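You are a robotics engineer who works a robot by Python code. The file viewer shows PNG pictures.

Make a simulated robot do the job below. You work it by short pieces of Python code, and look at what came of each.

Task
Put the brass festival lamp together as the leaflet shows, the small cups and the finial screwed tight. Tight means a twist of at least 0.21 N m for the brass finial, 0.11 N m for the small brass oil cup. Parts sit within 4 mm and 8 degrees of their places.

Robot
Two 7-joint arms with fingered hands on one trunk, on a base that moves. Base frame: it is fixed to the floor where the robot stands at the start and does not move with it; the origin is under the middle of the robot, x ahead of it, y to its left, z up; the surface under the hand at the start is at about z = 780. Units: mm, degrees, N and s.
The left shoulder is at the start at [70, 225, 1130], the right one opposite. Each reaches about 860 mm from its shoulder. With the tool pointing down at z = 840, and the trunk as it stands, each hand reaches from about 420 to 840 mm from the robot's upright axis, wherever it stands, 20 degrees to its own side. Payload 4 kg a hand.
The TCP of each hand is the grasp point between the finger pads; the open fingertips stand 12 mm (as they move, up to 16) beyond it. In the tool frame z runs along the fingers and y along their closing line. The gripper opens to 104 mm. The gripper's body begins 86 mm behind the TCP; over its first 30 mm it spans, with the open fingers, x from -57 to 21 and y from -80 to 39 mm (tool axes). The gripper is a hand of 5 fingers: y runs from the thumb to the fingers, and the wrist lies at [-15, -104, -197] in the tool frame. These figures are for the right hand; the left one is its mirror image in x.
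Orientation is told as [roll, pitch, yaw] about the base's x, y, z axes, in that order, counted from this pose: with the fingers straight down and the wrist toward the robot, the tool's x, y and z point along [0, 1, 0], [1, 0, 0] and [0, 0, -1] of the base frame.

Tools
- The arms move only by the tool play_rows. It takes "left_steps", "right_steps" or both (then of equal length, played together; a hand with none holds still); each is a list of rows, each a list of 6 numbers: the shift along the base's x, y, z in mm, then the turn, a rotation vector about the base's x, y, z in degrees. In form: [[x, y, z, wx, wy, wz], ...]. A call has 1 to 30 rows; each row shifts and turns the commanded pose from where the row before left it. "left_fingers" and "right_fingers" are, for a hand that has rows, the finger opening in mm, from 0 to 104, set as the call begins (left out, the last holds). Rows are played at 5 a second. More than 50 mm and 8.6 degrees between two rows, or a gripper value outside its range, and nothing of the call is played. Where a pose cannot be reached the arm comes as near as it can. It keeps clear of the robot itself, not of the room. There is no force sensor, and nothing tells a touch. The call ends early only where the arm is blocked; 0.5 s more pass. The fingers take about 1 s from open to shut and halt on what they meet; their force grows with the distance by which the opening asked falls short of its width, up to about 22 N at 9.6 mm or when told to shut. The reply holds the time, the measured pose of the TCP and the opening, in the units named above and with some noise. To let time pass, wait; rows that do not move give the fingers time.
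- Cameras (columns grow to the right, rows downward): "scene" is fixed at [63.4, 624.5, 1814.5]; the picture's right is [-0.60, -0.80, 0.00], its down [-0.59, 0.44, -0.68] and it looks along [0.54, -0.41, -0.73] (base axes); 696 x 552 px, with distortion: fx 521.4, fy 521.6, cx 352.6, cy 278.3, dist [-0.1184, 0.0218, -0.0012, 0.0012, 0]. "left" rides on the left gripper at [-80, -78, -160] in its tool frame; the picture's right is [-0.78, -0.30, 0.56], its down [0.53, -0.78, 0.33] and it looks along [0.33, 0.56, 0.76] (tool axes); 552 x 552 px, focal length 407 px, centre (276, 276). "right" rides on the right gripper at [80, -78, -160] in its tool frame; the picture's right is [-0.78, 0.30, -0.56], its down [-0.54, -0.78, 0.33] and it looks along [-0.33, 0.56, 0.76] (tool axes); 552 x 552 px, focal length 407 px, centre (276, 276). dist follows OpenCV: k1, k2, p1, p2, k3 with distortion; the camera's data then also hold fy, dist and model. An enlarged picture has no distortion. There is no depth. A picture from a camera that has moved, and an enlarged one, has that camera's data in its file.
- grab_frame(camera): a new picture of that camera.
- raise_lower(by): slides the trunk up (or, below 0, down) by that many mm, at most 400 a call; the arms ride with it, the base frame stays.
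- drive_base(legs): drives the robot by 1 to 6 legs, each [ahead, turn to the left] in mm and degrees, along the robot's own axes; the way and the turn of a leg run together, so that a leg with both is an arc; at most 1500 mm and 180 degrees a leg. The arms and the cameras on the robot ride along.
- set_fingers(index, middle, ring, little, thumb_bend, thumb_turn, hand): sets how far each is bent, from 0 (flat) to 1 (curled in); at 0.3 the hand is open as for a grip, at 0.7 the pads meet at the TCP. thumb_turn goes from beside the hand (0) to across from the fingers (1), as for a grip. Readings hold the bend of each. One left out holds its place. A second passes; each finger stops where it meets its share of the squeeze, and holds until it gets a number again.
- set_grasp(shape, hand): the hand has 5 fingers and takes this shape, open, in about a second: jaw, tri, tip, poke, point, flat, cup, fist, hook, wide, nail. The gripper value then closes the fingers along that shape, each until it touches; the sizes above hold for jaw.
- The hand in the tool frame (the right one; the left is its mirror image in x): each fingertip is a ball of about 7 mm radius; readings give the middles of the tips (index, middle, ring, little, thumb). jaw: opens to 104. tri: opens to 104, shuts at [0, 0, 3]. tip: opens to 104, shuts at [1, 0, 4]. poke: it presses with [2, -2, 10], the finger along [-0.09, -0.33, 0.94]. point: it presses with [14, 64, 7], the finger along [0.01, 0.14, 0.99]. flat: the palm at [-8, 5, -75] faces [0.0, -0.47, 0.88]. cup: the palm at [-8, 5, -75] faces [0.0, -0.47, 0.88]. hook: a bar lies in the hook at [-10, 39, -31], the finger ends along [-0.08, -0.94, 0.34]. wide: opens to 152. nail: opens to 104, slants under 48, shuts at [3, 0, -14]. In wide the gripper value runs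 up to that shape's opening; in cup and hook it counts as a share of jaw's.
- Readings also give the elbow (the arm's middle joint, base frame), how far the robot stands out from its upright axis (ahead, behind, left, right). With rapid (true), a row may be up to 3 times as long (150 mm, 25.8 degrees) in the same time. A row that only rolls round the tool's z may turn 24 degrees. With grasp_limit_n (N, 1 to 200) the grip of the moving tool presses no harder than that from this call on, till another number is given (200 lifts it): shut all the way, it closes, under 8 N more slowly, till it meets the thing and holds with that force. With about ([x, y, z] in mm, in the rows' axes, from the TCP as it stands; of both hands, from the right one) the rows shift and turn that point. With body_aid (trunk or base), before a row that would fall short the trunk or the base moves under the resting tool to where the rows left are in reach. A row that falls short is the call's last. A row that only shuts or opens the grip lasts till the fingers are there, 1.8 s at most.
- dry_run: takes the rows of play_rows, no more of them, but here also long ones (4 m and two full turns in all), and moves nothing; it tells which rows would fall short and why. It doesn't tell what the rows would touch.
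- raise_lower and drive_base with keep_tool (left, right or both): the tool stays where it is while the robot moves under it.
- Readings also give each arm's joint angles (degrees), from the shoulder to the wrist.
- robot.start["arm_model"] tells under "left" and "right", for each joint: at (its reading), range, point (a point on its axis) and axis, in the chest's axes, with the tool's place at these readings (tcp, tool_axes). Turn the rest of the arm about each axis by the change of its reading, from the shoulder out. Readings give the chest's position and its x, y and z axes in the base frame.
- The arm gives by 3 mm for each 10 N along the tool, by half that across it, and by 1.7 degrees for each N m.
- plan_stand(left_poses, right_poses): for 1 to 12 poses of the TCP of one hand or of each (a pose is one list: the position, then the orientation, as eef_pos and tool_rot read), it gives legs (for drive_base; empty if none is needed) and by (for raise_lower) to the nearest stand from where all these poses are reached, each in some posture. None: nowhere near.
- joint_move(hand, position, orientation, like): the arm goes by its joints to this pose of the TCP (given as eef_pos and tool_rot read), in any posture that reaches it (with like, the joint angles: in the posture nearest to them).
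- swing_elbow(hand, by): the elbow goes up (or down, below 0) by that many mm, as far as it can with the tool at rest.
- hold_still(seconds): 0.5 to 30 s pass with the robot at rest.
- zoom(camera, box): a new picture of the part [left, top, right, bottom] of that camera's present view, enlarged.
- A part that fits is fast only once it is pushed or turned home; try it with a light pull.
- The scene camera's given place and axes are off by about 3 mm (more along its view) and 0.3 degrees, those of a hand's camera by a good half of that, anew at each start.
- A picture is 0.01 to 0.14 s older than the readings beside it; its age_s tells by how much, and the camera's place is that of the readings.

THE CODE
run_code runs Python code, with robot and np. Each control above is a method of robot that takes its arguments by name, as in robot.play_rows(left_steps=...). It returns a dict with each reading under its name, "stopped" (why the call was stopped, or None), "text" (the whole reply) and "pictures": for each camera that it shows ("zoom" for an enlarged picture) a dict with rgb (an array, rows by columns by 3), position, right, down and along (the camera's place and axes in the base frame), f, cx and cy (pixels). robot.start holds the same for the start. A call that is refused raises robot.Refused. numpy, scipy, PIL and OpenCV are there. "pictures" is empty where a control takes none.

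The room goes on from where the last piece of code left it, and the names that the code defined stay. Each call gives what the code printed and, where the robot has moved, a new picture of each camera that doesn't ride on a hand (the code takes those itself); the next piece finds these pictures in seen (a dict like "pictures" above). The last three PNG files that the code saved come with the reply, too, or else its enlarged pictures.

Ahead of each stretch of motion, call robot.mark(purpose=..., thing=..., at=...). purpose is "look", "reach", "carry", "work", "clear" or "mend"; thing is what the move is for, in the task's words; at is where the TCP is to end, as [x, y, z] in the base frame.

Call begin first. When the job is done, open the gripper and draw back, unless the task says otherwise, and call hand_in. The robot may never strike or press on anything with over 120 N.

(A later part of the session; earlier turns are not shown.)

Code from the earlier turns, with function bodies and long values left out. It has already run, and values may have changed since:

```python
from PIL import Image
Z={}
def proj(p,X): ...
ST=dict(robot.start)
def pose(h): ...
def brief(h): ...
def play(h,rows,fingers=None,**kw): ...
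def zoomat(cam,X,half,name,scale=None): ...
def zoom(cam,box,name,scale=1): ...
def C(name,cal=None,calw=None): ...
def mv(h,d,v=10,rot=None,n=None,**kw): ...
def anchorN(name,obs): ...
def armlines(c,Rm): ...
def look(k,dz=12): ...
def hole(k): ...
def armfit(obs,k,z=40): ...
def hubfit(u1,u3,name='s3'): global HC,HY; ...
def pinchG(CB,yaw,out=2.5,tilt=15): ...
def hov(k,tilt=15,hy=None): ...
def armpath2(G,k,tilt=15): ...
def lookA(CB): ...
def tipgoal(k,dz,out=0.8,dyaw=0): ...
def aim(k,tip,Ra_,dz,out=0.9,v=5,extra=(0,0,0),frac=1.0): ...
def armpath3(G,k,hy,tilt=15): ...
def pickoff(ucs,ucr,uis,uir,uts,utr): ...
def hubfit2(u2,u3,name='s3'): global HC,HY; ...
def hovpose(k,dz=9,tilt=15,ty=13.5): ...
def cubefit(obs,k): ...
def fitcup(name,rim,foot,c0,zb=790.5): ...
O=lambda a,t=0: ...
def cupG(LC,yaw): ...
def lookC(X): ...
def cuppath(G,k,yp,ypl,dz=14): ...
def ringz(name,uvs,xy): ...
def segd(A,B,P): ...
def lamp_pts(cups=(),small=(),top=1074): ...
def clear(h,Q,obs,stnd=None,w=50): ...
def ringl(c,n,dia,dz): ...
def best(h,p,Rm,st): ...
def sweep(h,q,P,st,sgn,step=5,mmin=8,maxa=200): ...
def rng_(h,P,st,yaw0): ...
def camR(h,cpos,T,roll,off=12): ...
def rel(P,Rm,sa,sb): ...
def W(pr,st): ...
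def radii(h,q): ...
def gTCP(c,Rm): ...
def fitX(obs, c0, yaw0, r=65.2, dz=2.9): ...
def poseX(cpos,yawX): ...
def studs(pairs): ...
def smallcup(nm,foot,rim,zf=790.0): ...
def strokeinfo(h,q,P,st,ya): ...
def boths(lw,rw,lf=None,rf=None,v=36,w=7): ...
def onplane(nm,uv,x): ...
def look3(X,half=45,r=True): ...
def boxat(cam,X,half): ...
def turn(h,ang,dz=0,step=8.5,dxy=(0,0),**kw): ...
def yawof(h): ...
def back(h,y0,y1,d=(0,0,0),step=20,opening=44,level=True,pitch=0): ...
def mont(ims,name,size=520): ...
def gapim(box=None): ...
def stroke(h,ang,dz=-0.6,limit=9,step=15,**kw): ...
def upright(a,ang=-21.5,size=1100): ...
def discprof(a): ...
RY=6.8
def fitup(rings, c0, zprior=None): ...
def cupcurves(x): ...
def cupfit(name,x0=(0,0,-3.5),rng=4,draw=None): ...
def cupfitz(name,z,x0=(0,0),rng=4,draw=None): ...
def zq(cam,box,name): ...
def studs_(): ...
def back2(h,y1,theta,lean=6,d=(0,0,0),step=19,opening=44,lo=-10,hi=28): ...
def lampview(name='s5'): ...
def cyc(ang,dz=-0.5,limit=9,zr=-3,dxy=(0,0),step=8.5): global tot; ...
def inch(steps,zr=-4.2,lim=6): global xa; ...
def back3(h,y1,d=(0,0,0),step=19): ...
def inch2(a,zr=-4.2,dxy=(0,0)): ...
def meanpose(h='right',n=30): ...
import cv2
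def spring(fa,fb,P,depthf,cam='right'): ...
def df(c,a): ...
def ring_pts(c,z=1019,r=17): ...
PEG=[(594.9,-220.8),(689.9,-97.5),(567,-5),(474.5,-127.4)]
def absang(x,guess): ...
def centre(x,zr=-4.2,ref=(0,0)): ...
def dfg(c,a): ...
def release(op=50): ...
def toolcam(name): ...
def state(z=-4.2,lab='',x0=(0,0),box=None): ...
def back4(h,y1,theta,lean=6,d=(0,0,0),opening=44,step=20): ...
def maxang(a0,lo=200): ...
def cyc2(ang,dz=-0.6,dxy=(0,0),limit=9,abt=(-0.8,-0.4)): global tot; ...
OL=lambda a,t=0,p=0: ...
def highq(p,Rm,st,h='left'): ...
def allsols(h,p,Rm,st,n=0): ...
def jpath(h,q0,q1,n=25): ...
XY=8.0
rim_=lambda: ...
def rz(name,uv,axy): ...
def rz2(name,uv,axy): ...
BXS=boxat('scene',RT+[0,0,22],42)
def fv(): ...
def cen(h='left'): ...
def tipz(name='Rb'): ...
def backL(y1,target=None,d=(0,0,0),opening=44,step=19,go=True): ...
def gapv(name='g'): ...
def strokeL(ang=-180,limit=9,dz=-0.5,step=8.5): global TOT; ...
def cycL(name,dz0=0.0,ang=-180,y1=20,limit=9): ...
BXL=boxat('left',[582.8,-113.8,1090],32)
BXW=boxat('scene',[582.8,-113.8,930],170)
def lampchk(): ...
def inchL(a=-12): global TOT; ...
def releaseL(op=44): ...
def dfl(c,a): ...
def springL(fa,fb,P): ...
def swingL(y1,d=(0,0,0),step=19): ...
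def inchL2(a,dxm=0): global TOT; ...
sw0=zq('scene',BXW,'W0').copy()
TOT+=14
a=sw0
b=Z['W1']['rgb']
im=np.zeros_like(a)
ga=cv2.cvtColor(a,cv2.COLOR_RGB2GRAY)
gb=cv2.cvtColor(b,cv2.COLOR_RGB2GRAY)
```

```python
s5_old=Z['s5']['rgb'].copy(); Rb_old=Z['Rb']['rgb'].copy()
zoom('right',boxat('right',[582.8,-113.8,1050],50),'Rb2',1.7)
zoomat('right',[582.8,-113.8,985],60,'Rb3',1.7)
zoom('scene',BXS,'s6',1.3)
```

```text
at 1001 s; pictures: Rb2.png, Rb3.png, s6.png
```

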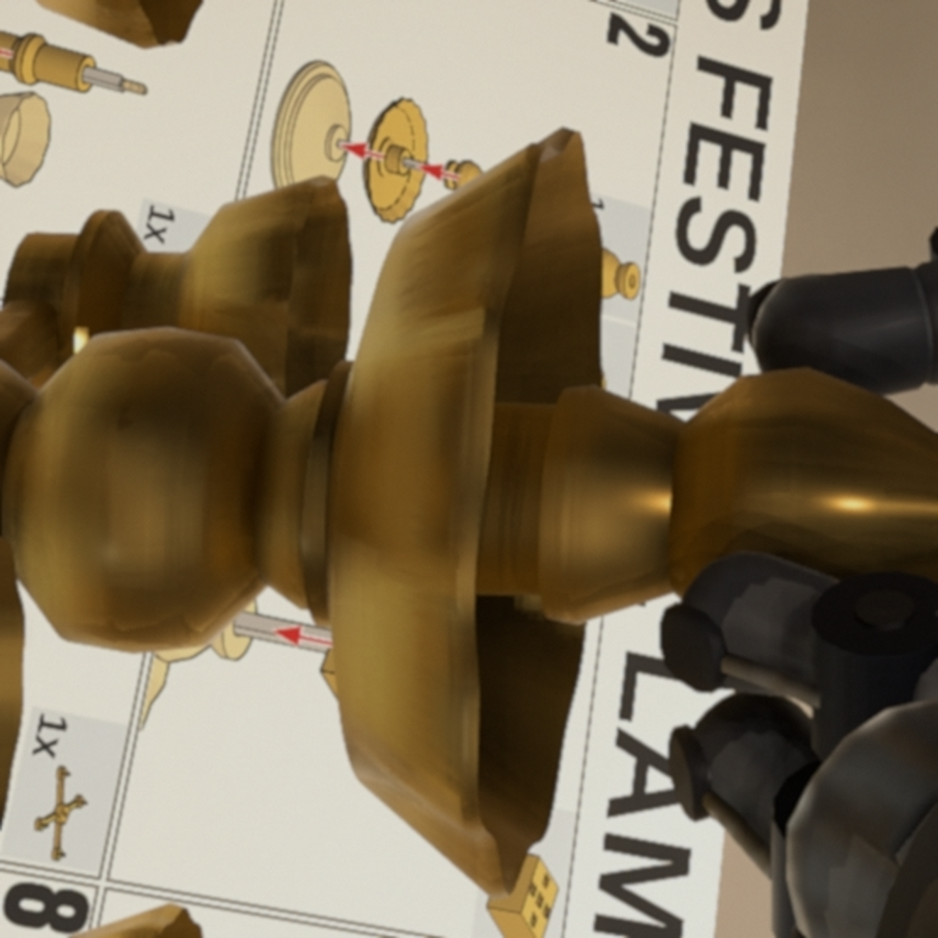

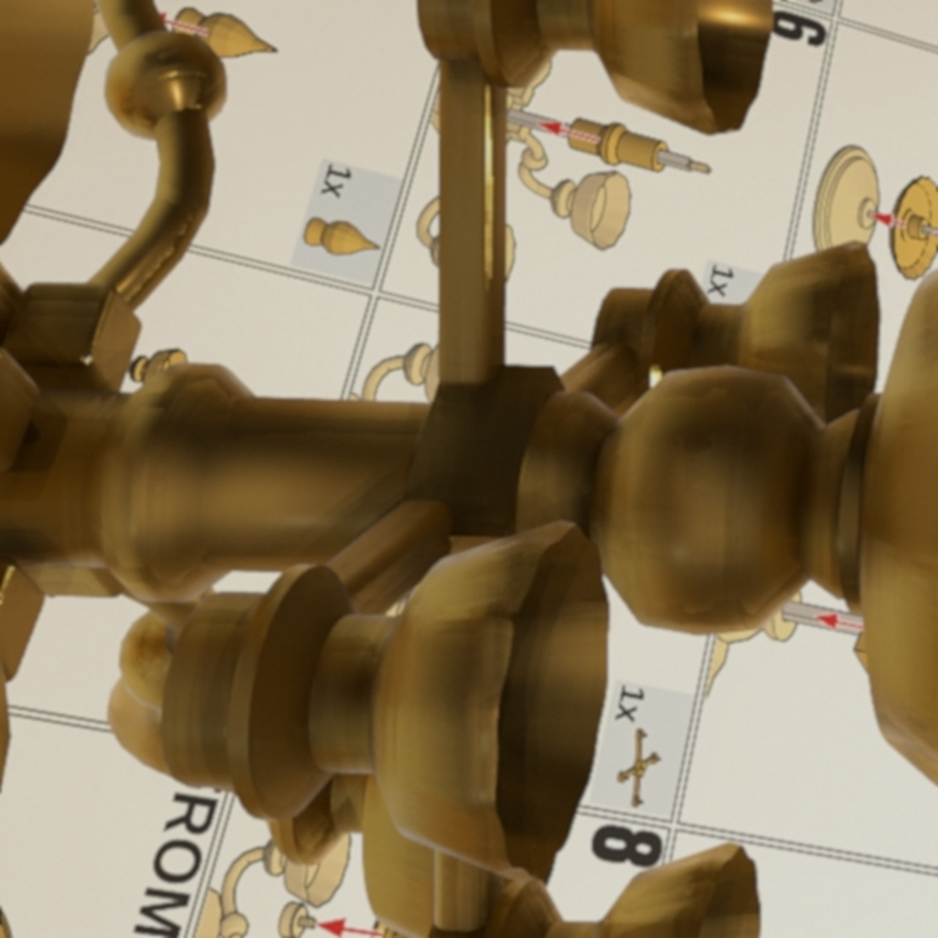

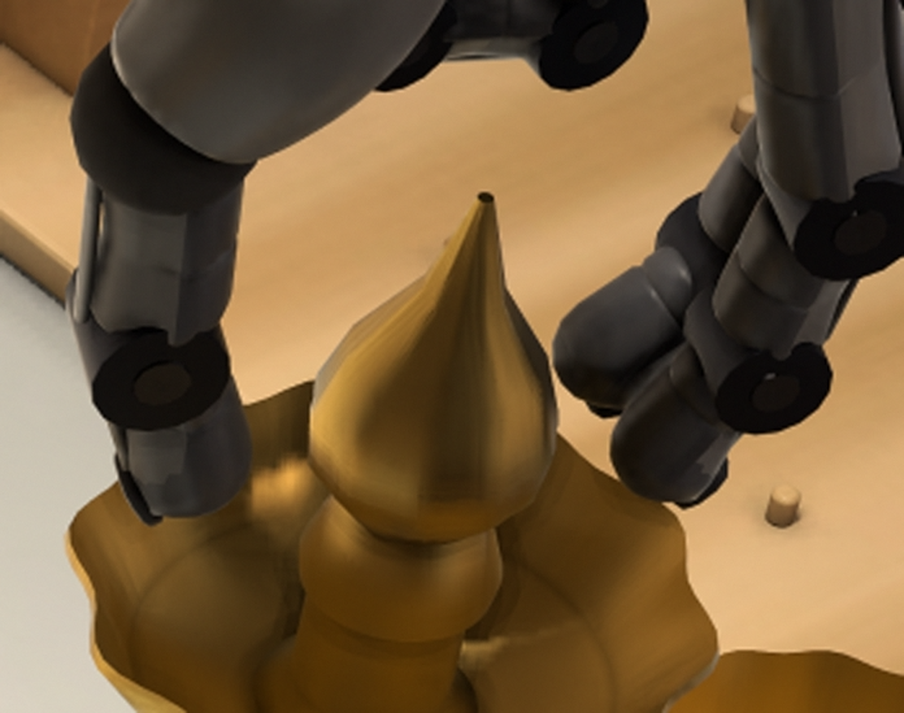

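```python
robot.mark(purpose='work',thing='brass finial',at=[584,-113.5,1090])
P,Rm=pose('left'); d=-0.4*Rm[:,0]
play('left',[[float(d[0]),float(d[1]),1.0,0,0,0]]+[[0]*6]*3,fingers=0,grasp_limit_n=20); brief('left'); print(cen())
s0=zq('scene',BXS,'sa').copy(); f0=robot.grab_frame(camera='left')['pictures']['left']; P0=pose('left')[0]; l0=zq('left',BXL,'La').copy()
mv('left',[0,0,3],v=1.5)
s1=zq('scene',BXS,'sb').copy(); f1=robot.grab_frame(camera='left')['pictures']['left']; l1=zq('left',BXL,'Lb').copy()
springL(f0,f1,P0); gapv('g2'); mont([l0,l1],'m',700); Image.fromarray(np.hstack([s0,s1])).save('w.png')
```

```text
left t 1002.3 [583.9, -113.8, 1088.2] [-0.2, -0.1, -115.2] w 23.7 q [104.7, 28.0, -87.4, 81.6, 120.3, -69.1, -31.1] el [600.9, 278.1, 1221.2]
(array([1.39, 0.47]), np.float64(20.27574018935883))
left t 1003.4 [583.6, -113.7, 1088.7] [-0.3, 0.0, -115.2] w 20.3 q [104.8, 28.0, -87.3, 81.7, 120.3, -69.2, -30.9] el [600.9, 278.1, 1221.2]
252 shift [ 0.46  0.69 -1.05] turn [0.04 0.08 0.02] sd [0.11 0.14 0.16 0.01 0.01 0.  ] res 0.036
at 1003 s; pictures: scene, g2.png, m.png, w.png
```

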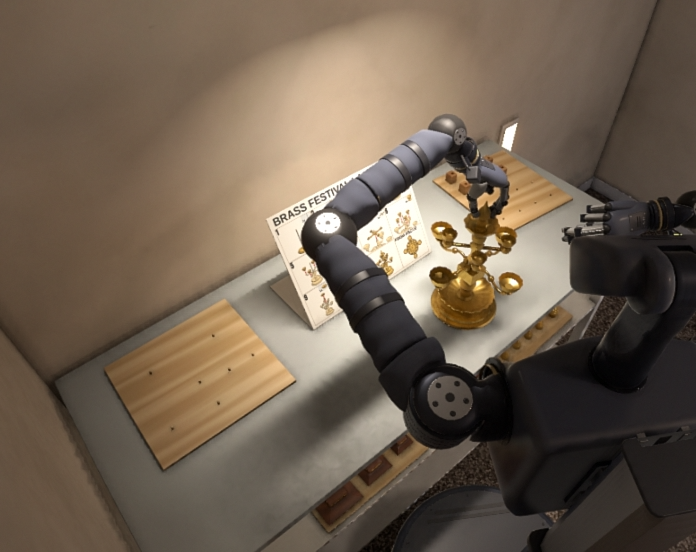

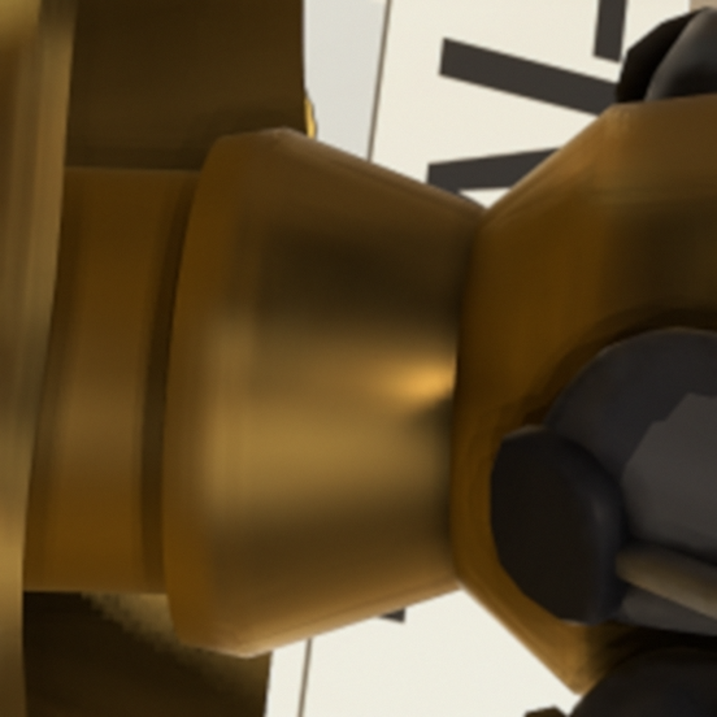

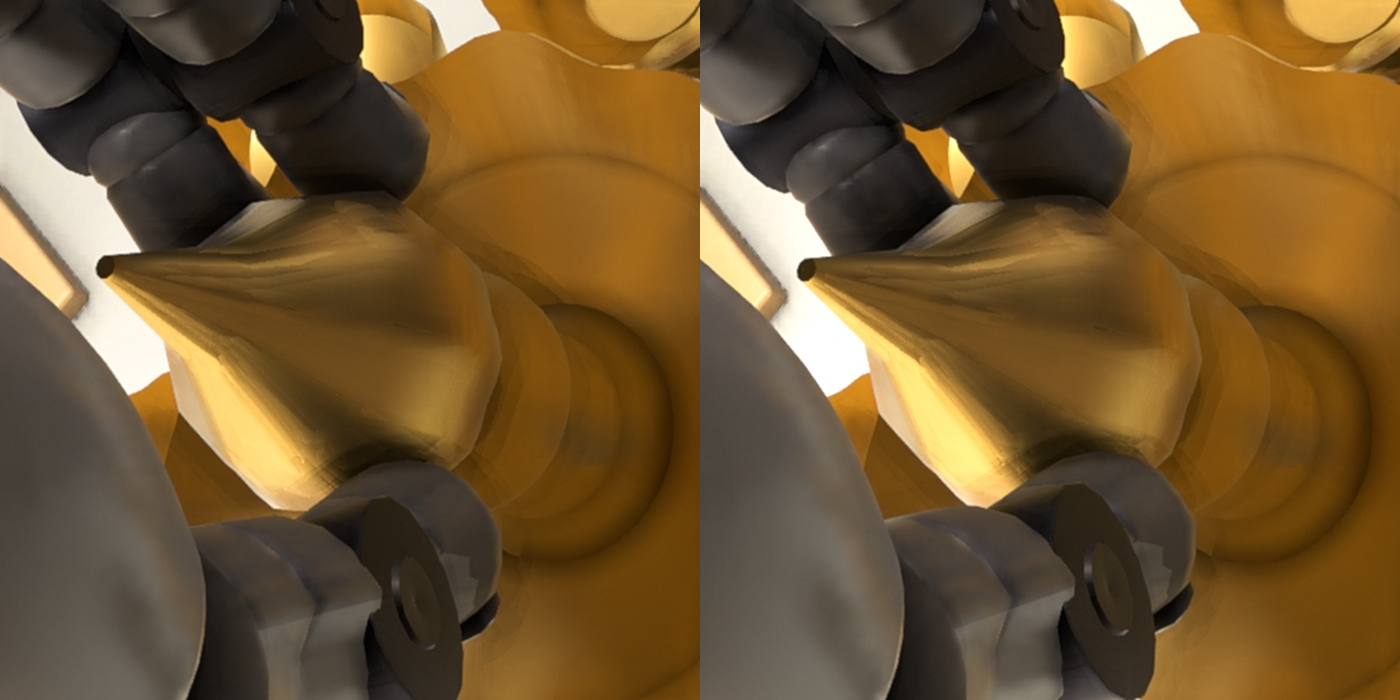

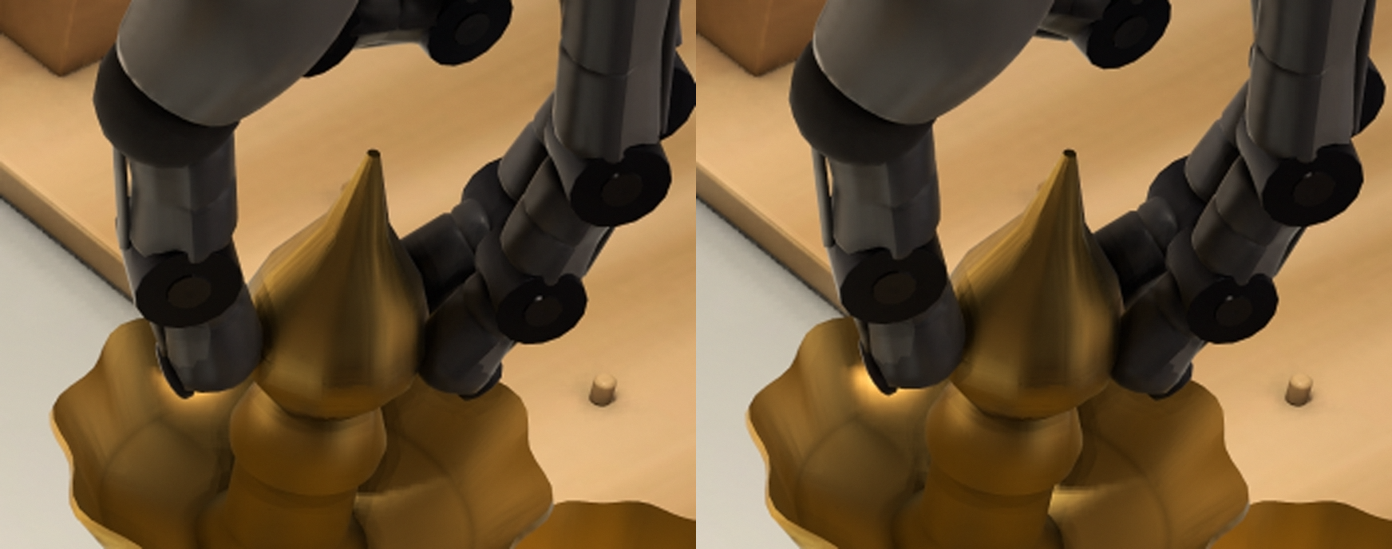

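```python
sw0=zq('scene',BXW,'W0').copy()
def diffv():
    a=sw0; b=Z['W1']['rgb']; im=np.zeros_like(a); im[...,0]=cv2.cvtColor(a,cv2.COLOR_RGB2GRAY); im[...,1]=im[...,2]=cv2.cvtColor(b,cv2.COLOR_RGB2GRAY)
    Image.fromarray(im[20:540,160:570]).resize((738,936),Image.LANCZOS).save('df.png')
l0=zq('left',BXL,'La').copy()
rows=[[0,0,-1.8,0,0,0],[0,0,-1.8,0,0,-1.5],[0,0,-0.4,0,0,-3.0],[0,0,0,0,0,-3.0],[0,0,0,0,0,-3.0],[0,0,0,0,0,-1.5]]
play('left',[[float(x) for x in r_] for r_ in rows]); brief('left'); TOT+=12
l1=zq('left',BXL,'Lb').copy(); print(TOT,cen(),ST['left_fingertips']); w=lampchk(); mont([l0,l1],'m',700); diffv()
```

```text
left t 1004.9 [584.9, -114.8, 1087.6] [-0.1, -0.1, -126.9] w 20.7 q [102.0, 25.1, -83.9, 75.4, 123.7, -76.5, -44.4] el [600.0, 259.0, 1210.9]
1632 (array([-0.05,  0.57]), np.float64(18.889696593261753)) [[-8.0, 17.7, 4.1], [10.1, 16.5, 3.0], [25.5, -3.1, -65.5], [36.6, -4.4, -70.9], [-2.2, -18.2, 2.7]]
cups px [(0, 0.2, 0.4, 0.94), (1, 0.5, -0.6, 0.94), (2, -0.4, -0.6, 0.65), (3, -0.7, 0.6, 0.99)] px/mm 1.57
at 1005 s; pictures: scene, m.png, df.png
```

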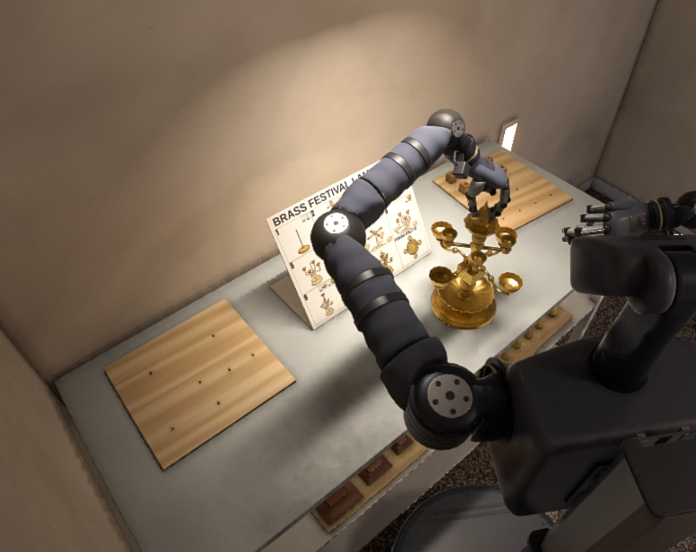

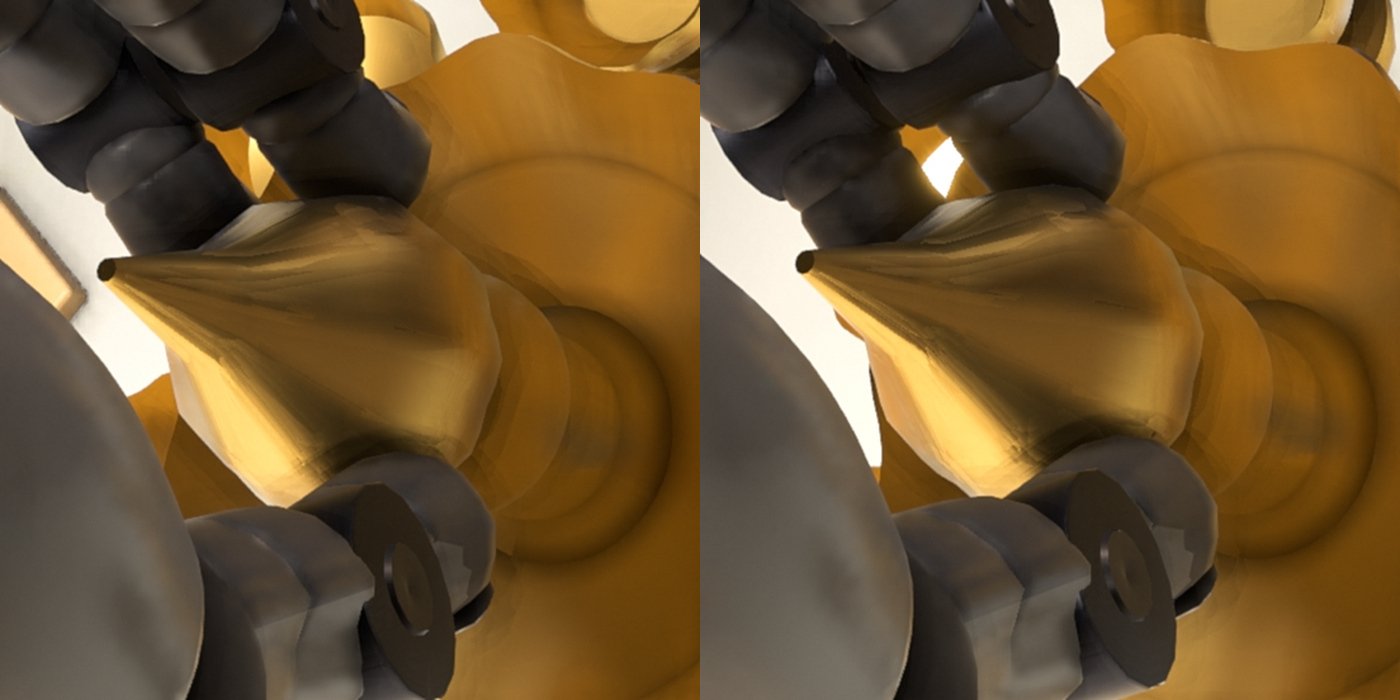

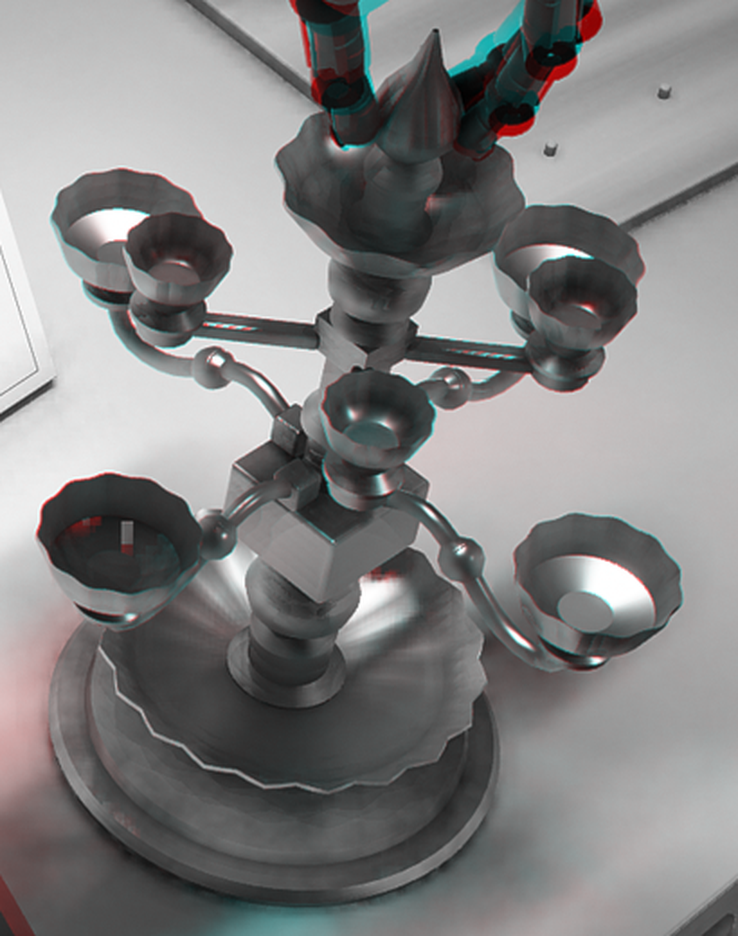

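```python
inchL2(-10,0.4); diffv()
```

```text
left t 1006.3 [584.8, -114.8, 1087.6] [-0.2, 0.0, -136.6] w 21.0 q [100.6, 21.7, -81.8, 69.4, 125.7, -83.4, -54.6] el [597.6, 238.3, 1203.5]
1642 (array([-0.05,  0.57]), np.float64(18.889696593261753)) [[-8.0, 17.7, 4.1], [10.1, 16.5, 3.0], [25.5, -3.1, -65.5], [36.6, -4.4, -70.9], [-2.2, -18.2, 2.7]]
cups px [(0, 0.5, 0.7, 0.82), (1, 0.8, -1.1, 0.74), (2, -1.3, -1.8, 0.35), (3, -1.1, 1.4, 0.74)] px/mm 1.57
at 1006 s; pictures: scene, m.png, df.png
```

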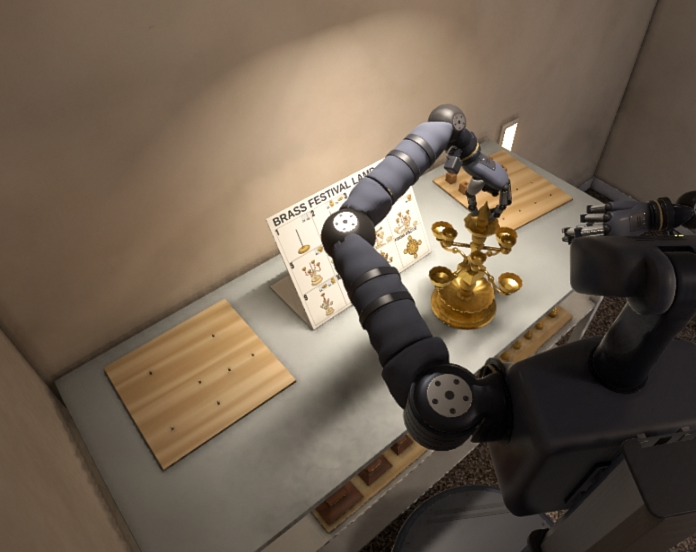

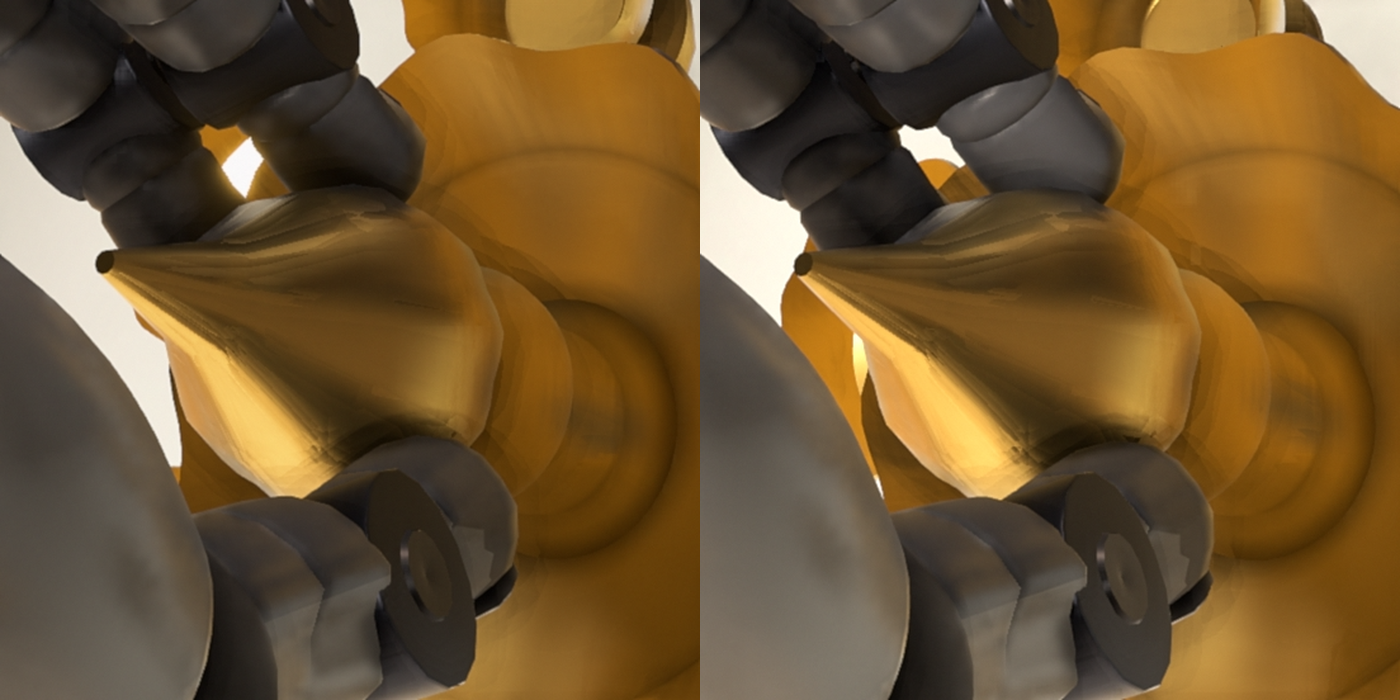

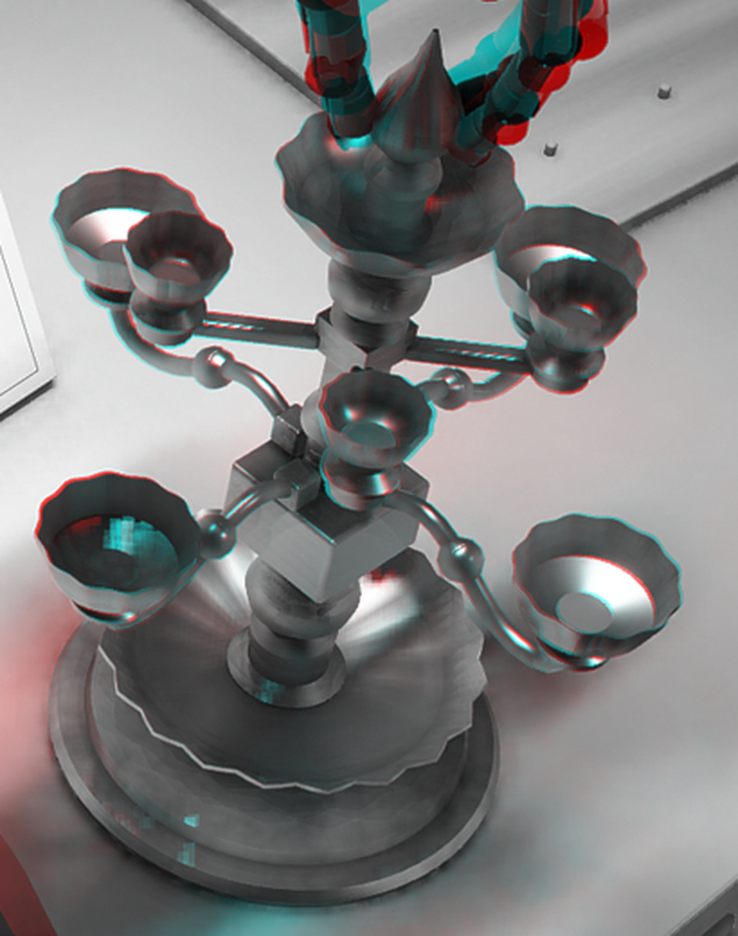

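```python
def unwrap(name,z,r0,r1,a0=60,a1=300):
    c=C(name); a=Z[name]['rgb']; th=np.radians(np.arange(a0,a1,0.25)); rr=np.arange(r0,r1,0.3)
    T,Rr=np.meshgrid(th,rr); zz=z(Rr) if callable(z) else z+0*Rr
    X=np.stack([582.8+Rr*np.cos(T),-113.8+Rr*np.sin(T),zz],-1).reshape(-1,3); uv=proj(c,X).reshape(*T.shape,2).astype(np.float32)
    return cv2.remap(a,uv[...,0],uv[...,1],cv2.INTER_CUBIC)
A=Z['W2']['rgb']; B=Z['W1']['rgb']
def enh(a):
    g=cv2.cvtColor(a,cv2.COLOR_RGB2GRAY).astype(np.float32); l=np.log(g+8); h=l-cv2.GaussianBlur(l,(0,0),7); return np.clip(128+cv2.GaussianBlur(h,(0,0),0.8)*900,0,255).astype(np.uint8)
cr=lambda a:a[340:535,175:450]
Image.fromarray(np.vstack([enh(cr(A)),enh(cr(B))])).resize((275*4,390*4),Image.BICUBIC).save('bs.png')
```

```text
at 1006 s; pictures: bs.png
```

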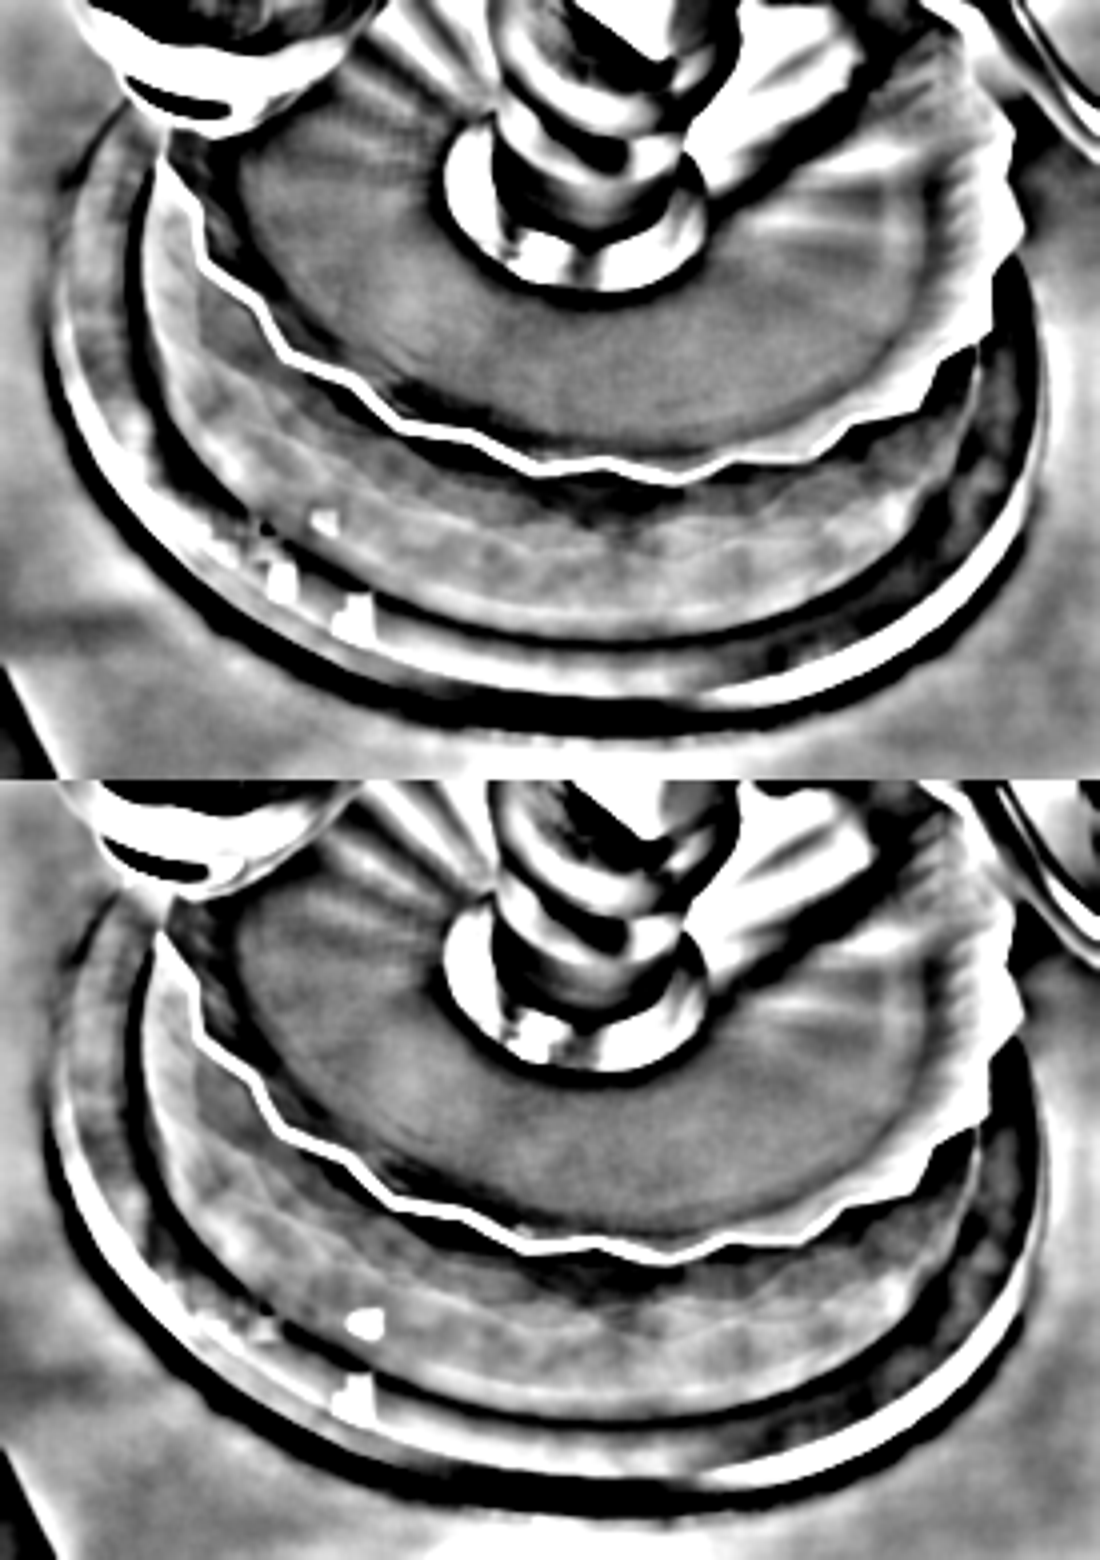

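```python
inchL2(-13,0.0); diffv()
```

```text
left t 1007.9 [583.7, -113.2, 1086.3] [0.0, 0.0, -149.6] w 20.0 q [100.4, 17.3, -81.5, 61.9, 128.7, -92.2, -67.8] el [591.5, 212.9, 1204.8]
1655 (array([1.82, 1.05]), np.float64(19.668739501533764)) [[-10.1, 16.7, 4.9], [10.3, 18.8, 2.7], [25.5, -3.1, -65.5], [36.6, -4.4, -70.9], [-2.2, -18.2, 2.7]]
cups px [(0, 0.5, 0.8, 0.77), (1, 1.3, -1.4, 0.76), (2, -1.0, -1.7, 0.3), (3, -1.3, 1.5, 0.66)] px/mm 1.57
at 1008 s; pictures: scene, m.png, df.png
```

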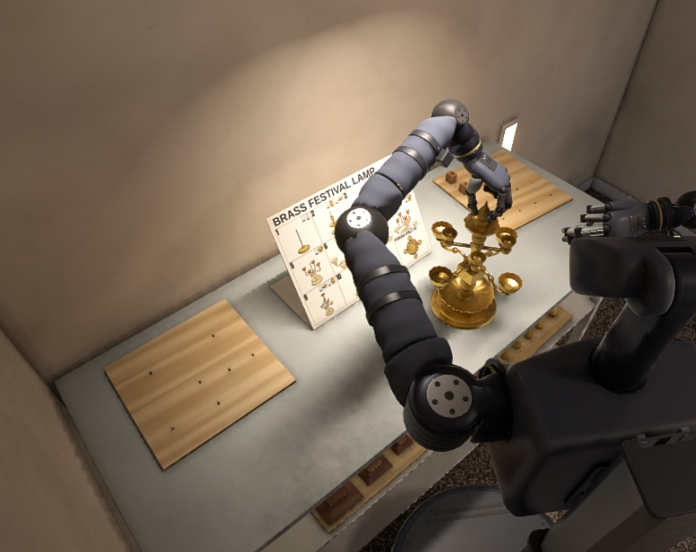

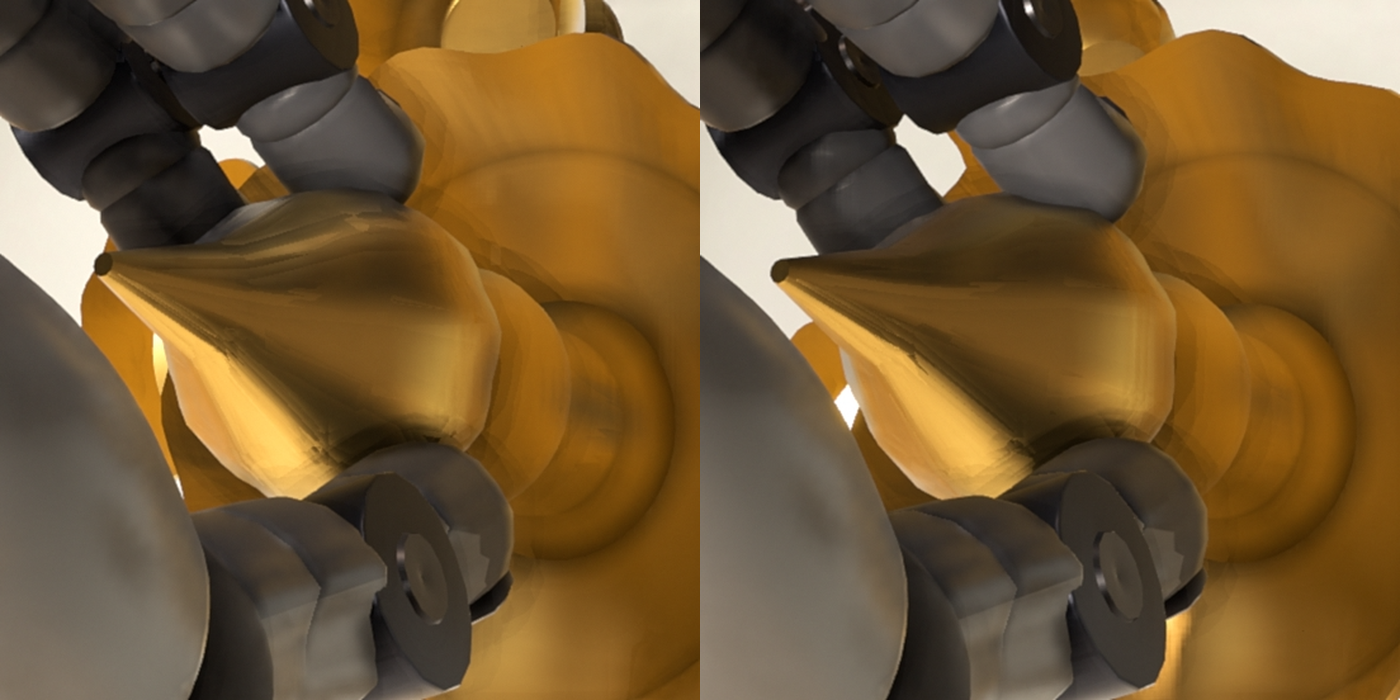

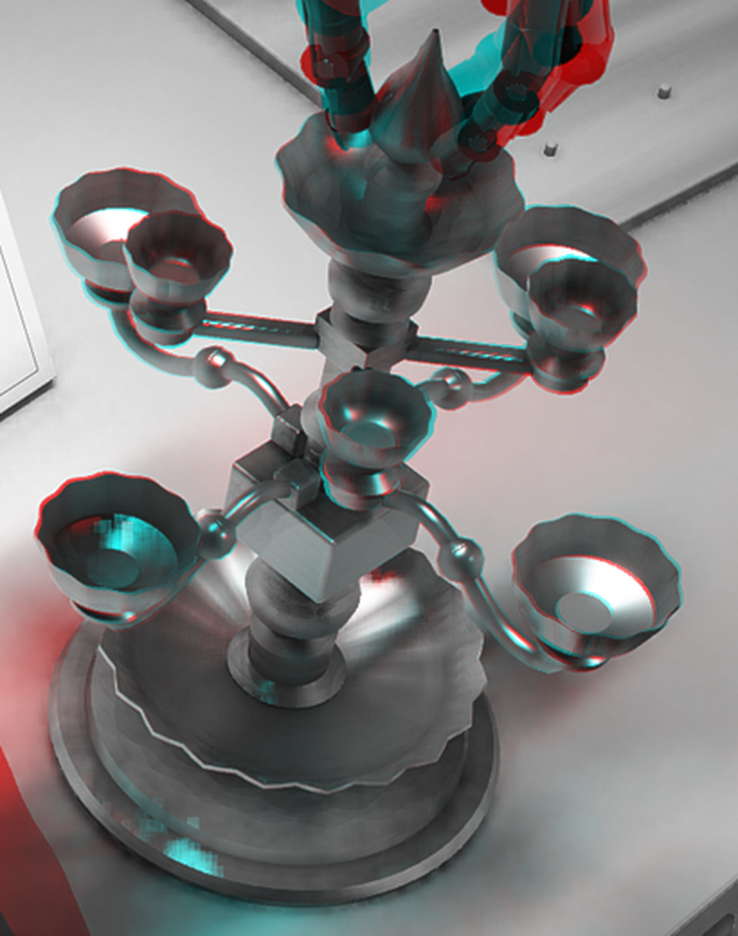

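```python
releaseL(); zoom('left',BXL,'Lc',1.27); gapv('g2')
```

```text
left t 1009.4 [583.7, -113.6, 1088.5] [-0.1, 0.1, -150.3] w 43.5 q [100.4, 17.0, -81.4, 61.4, 128.8, -92.8, -68.5] el [589.8, 215.3, 1202.1]
yaw spring -0.7
391 shift [-0.2  -0.54  0.01] turn [ 0.02  0.04 -0.81] sd [0.04 0.07 0.07 0.   0.   0.  ] res 0.025
at 1009 s; pictures: scene, fa.png, Lc.png, g2.png
```

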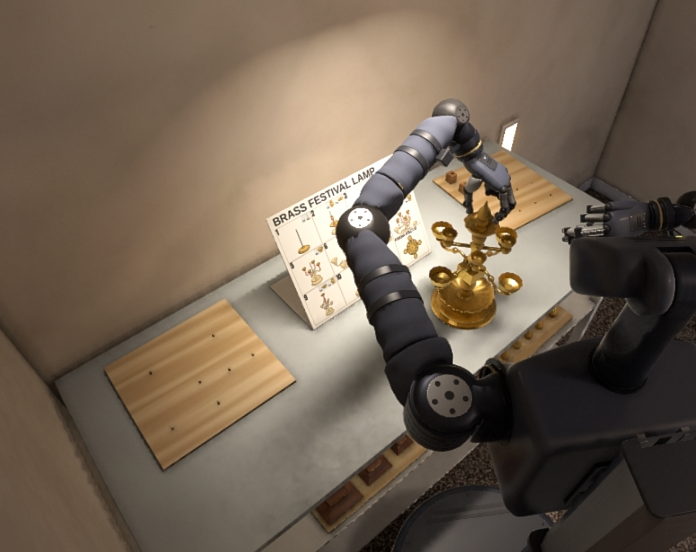

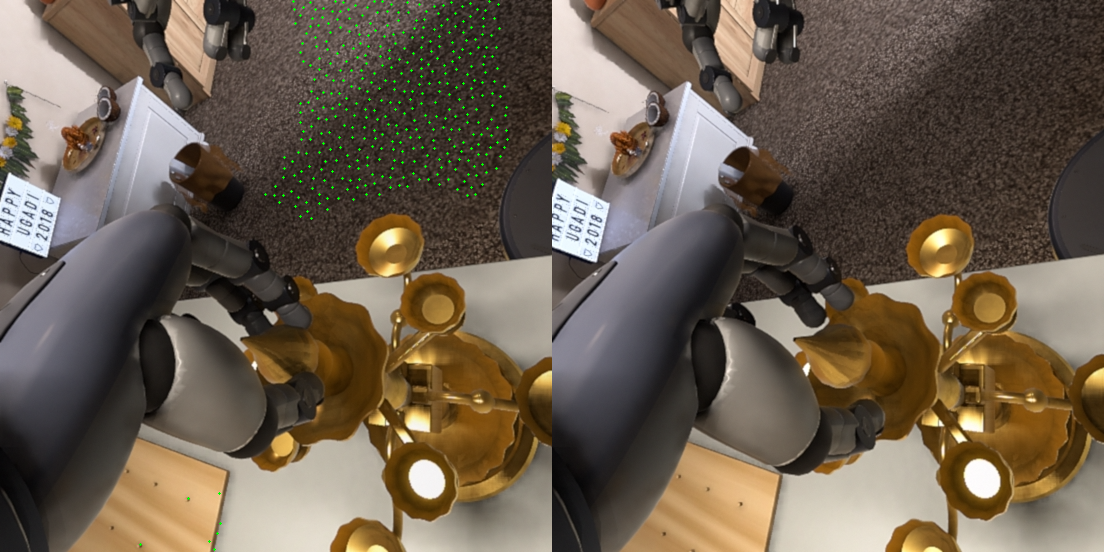

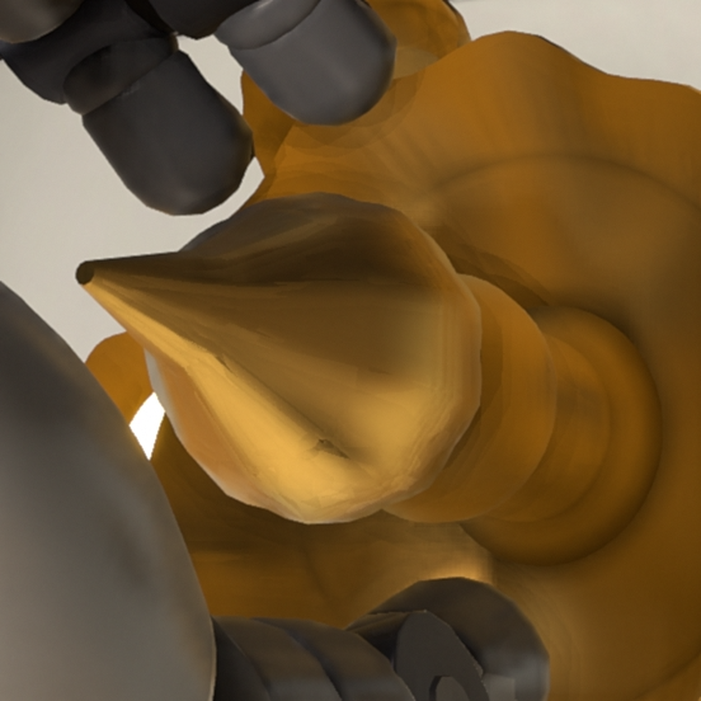

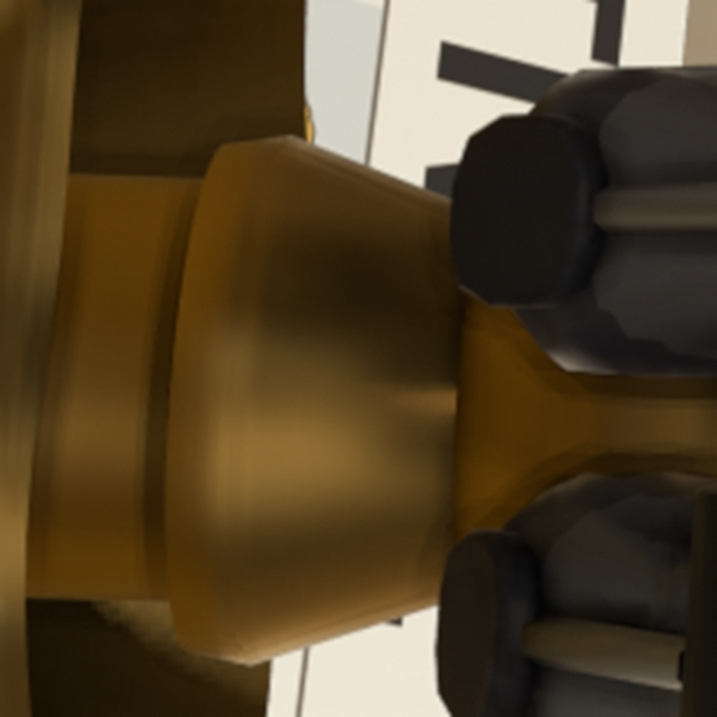

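```python
import os
ax=np.array([582.8,-113.8,795.])
for k,p in Z.items():
    try:
        c=C(k); u,v=proj(c,ax); H,W=p['rgb'].shape[:2]; d=np.linalg.norm(ax-c['position']); s=c['f']/d
        if -60*s<u<W+60*s and -60*s<v<H+60*s and (ax-c['position'])@c['along']>0: print(k,np.round(c['position']),round(u),round(v),'px/mm',round(s,2),p.get('age_s'))
    except Exception as e: pass
fs=sorted([(os.path.getmtime(f),f) for f in os.listdir('.') if f.endswith('.png')])
print([(f,round((fs[-1][0]-t)/60)) for t,f in fs[-70:]])
print(RY,XY,PEG)
```

```text
leaf [  63.  624. 1815.] 676 449 px/mm 1.1 0.044
base [  63.  624. 1815.] 318 396 px/mm 1.66 0.044
base2 [  63.  624. 1815.] 315 247 px/mm 3.07 0.044
shelf [  63.  624. 1815.] 320 25 px/mm 0.9 0.044
Ra [ 551. -421. 1140.] 225 196 px/mm 0.88 0.026
S0 [  63.  624. 1815.] 464 300 px/mm 0.38 0.044
Rbot [ 223. -112. 1166.] 302 326 px/mm 3.95 0.032
Lh [ 581.  -37. 1275.] 379 630 px/mm 2.32 0.042
Lk [ 517.  -49. 1288.] 366 426 px/mm 1.1 0.018
Ll [ 539.  -44. 1204.] 327 457 px/mm 0.97 0.03
Rn [ 221. -111. 1166.] 495 558 px/mm 4.2 0.031
R2 [ 604. -355. 1430.] 346 518 px/mm 0.6 0.03
Lo [ 224.  204. 1050.] 288 482 px/mm 1.49 0.033
s5a [  63.  624. 1815.] 250 661 px/mm 2.47 0.023
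sc [  63.  624. 1815.] 464 300 px/mm 0.38 0.035
s7 [  63.  624. 1815.] 799 629 px/mm 1.99 0.027
Rq [ 478.   38. 1170.] -64 240 px/mm 3.58 0.04
W0 [  63.  624. 1815.] 313 412 px/mm 1.44 0.026
W1 [  63.  624. 1815.] 313 412 px/mm 1.44 0.039
W2 [  63.  624. 1815.] 313 412 px/mm 1.44 0.026
[('wall.png', 208), ('w2.png', 208), ('Lf.png', 208), ('Lg.png', 208), ('Li.png', 205), ('Lj.png', 205), ('Lk.png', 203), ('Rk.png', 203), ('Ll.png', 202), ('Lrod.png', 201), ('Lh.png', 193), ('Rm.png', 193), ('Rn.png', 192), ('R2.png', 189), ('Lo.png', 187), ('arms2.png', 184), ('Rh.png', 183), ('s0.png', 183), ('Rh2.png', 182), ('d.png', 180), ('s1.png', 179), ('d1.png', 149), ('o2.png', 147), ('o1.png', 145), ('o3.png', 145), ('Ra.png', 143), ('Rsm0.png', 131), ('s7.png', 121), ('Rd.png', 121), ('Rc.png', 120), ('s2.png', 111), ('s3.png', 111), ('La.png', 94), ('gap.png', 94), ('chk.png', 88), ('sa.png', 71), ('la.png', 71), ('s5a.png', 65), ('ov.png', 54), ('sf.png', 46), ('Lv.png', 42), ('sv.png', 38), ('Ld.png', 38), ('Lbo.png', 37), ('s5o.png', 36), ('Rbo.png', 36), ('sc.png', 32), ('rt.png', 32), ('s4.png', 31), ('R4.png', 30), ('L4.png', 30), ('Lb.png', 26), ('g0.png', 26), ('lf.png', 18), ('g1.png', 17), ('s5.png', 15), ('st.png', 15), ('Rb.png', 14), ('m2.png', 13), ('W2.png', 9), ('Rb2.png', 5), ('Rb3.png', 5), ('s6.png', 5), ('w.png', 4), ('bs.png', 1), ('m.png', 0), ('df.png', 0), ('fa.png', 0), ('Lc.png', 0), ('g2.png', 0)]
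6.8 8.0 [(594.9, -220.8), (689.9, -97.5), (567, -5), (474.5, -127.4)]
at 1009 s; pictures: none, as the robot has not moved
```

```python
names=['sv','sf','ov','Lv','s5a','s5o','chk','sa','s7','lf','s2','s3']
W_=Image.new('RGB',(1600,1200))
from PIL import ImageDraw
for i,n_ in enumerate(names):
    im=Image.open(n_+'.png').convert('RGB'); im.thumbnail((400,400)); ImageDraw.Draw(im).text((4,4),n_,fill=(255,0,0)); W_.paste(im,(400*(i%4),400*(i//4)))
W_.save('all.png')
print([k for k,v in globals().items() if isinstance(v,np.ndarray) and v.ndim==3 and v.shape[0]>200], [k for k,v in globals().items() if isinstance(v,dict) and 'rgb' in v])
```

```text
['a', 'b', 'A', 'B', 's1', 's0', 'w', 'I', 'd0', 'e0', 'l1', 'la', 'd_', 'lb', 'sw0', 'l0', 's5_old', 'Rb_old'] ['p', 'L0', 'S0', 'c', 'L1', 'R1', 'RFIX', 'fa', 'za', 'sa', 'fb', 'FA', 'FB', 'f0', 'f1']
at 1009 s; pictures: all.png
```

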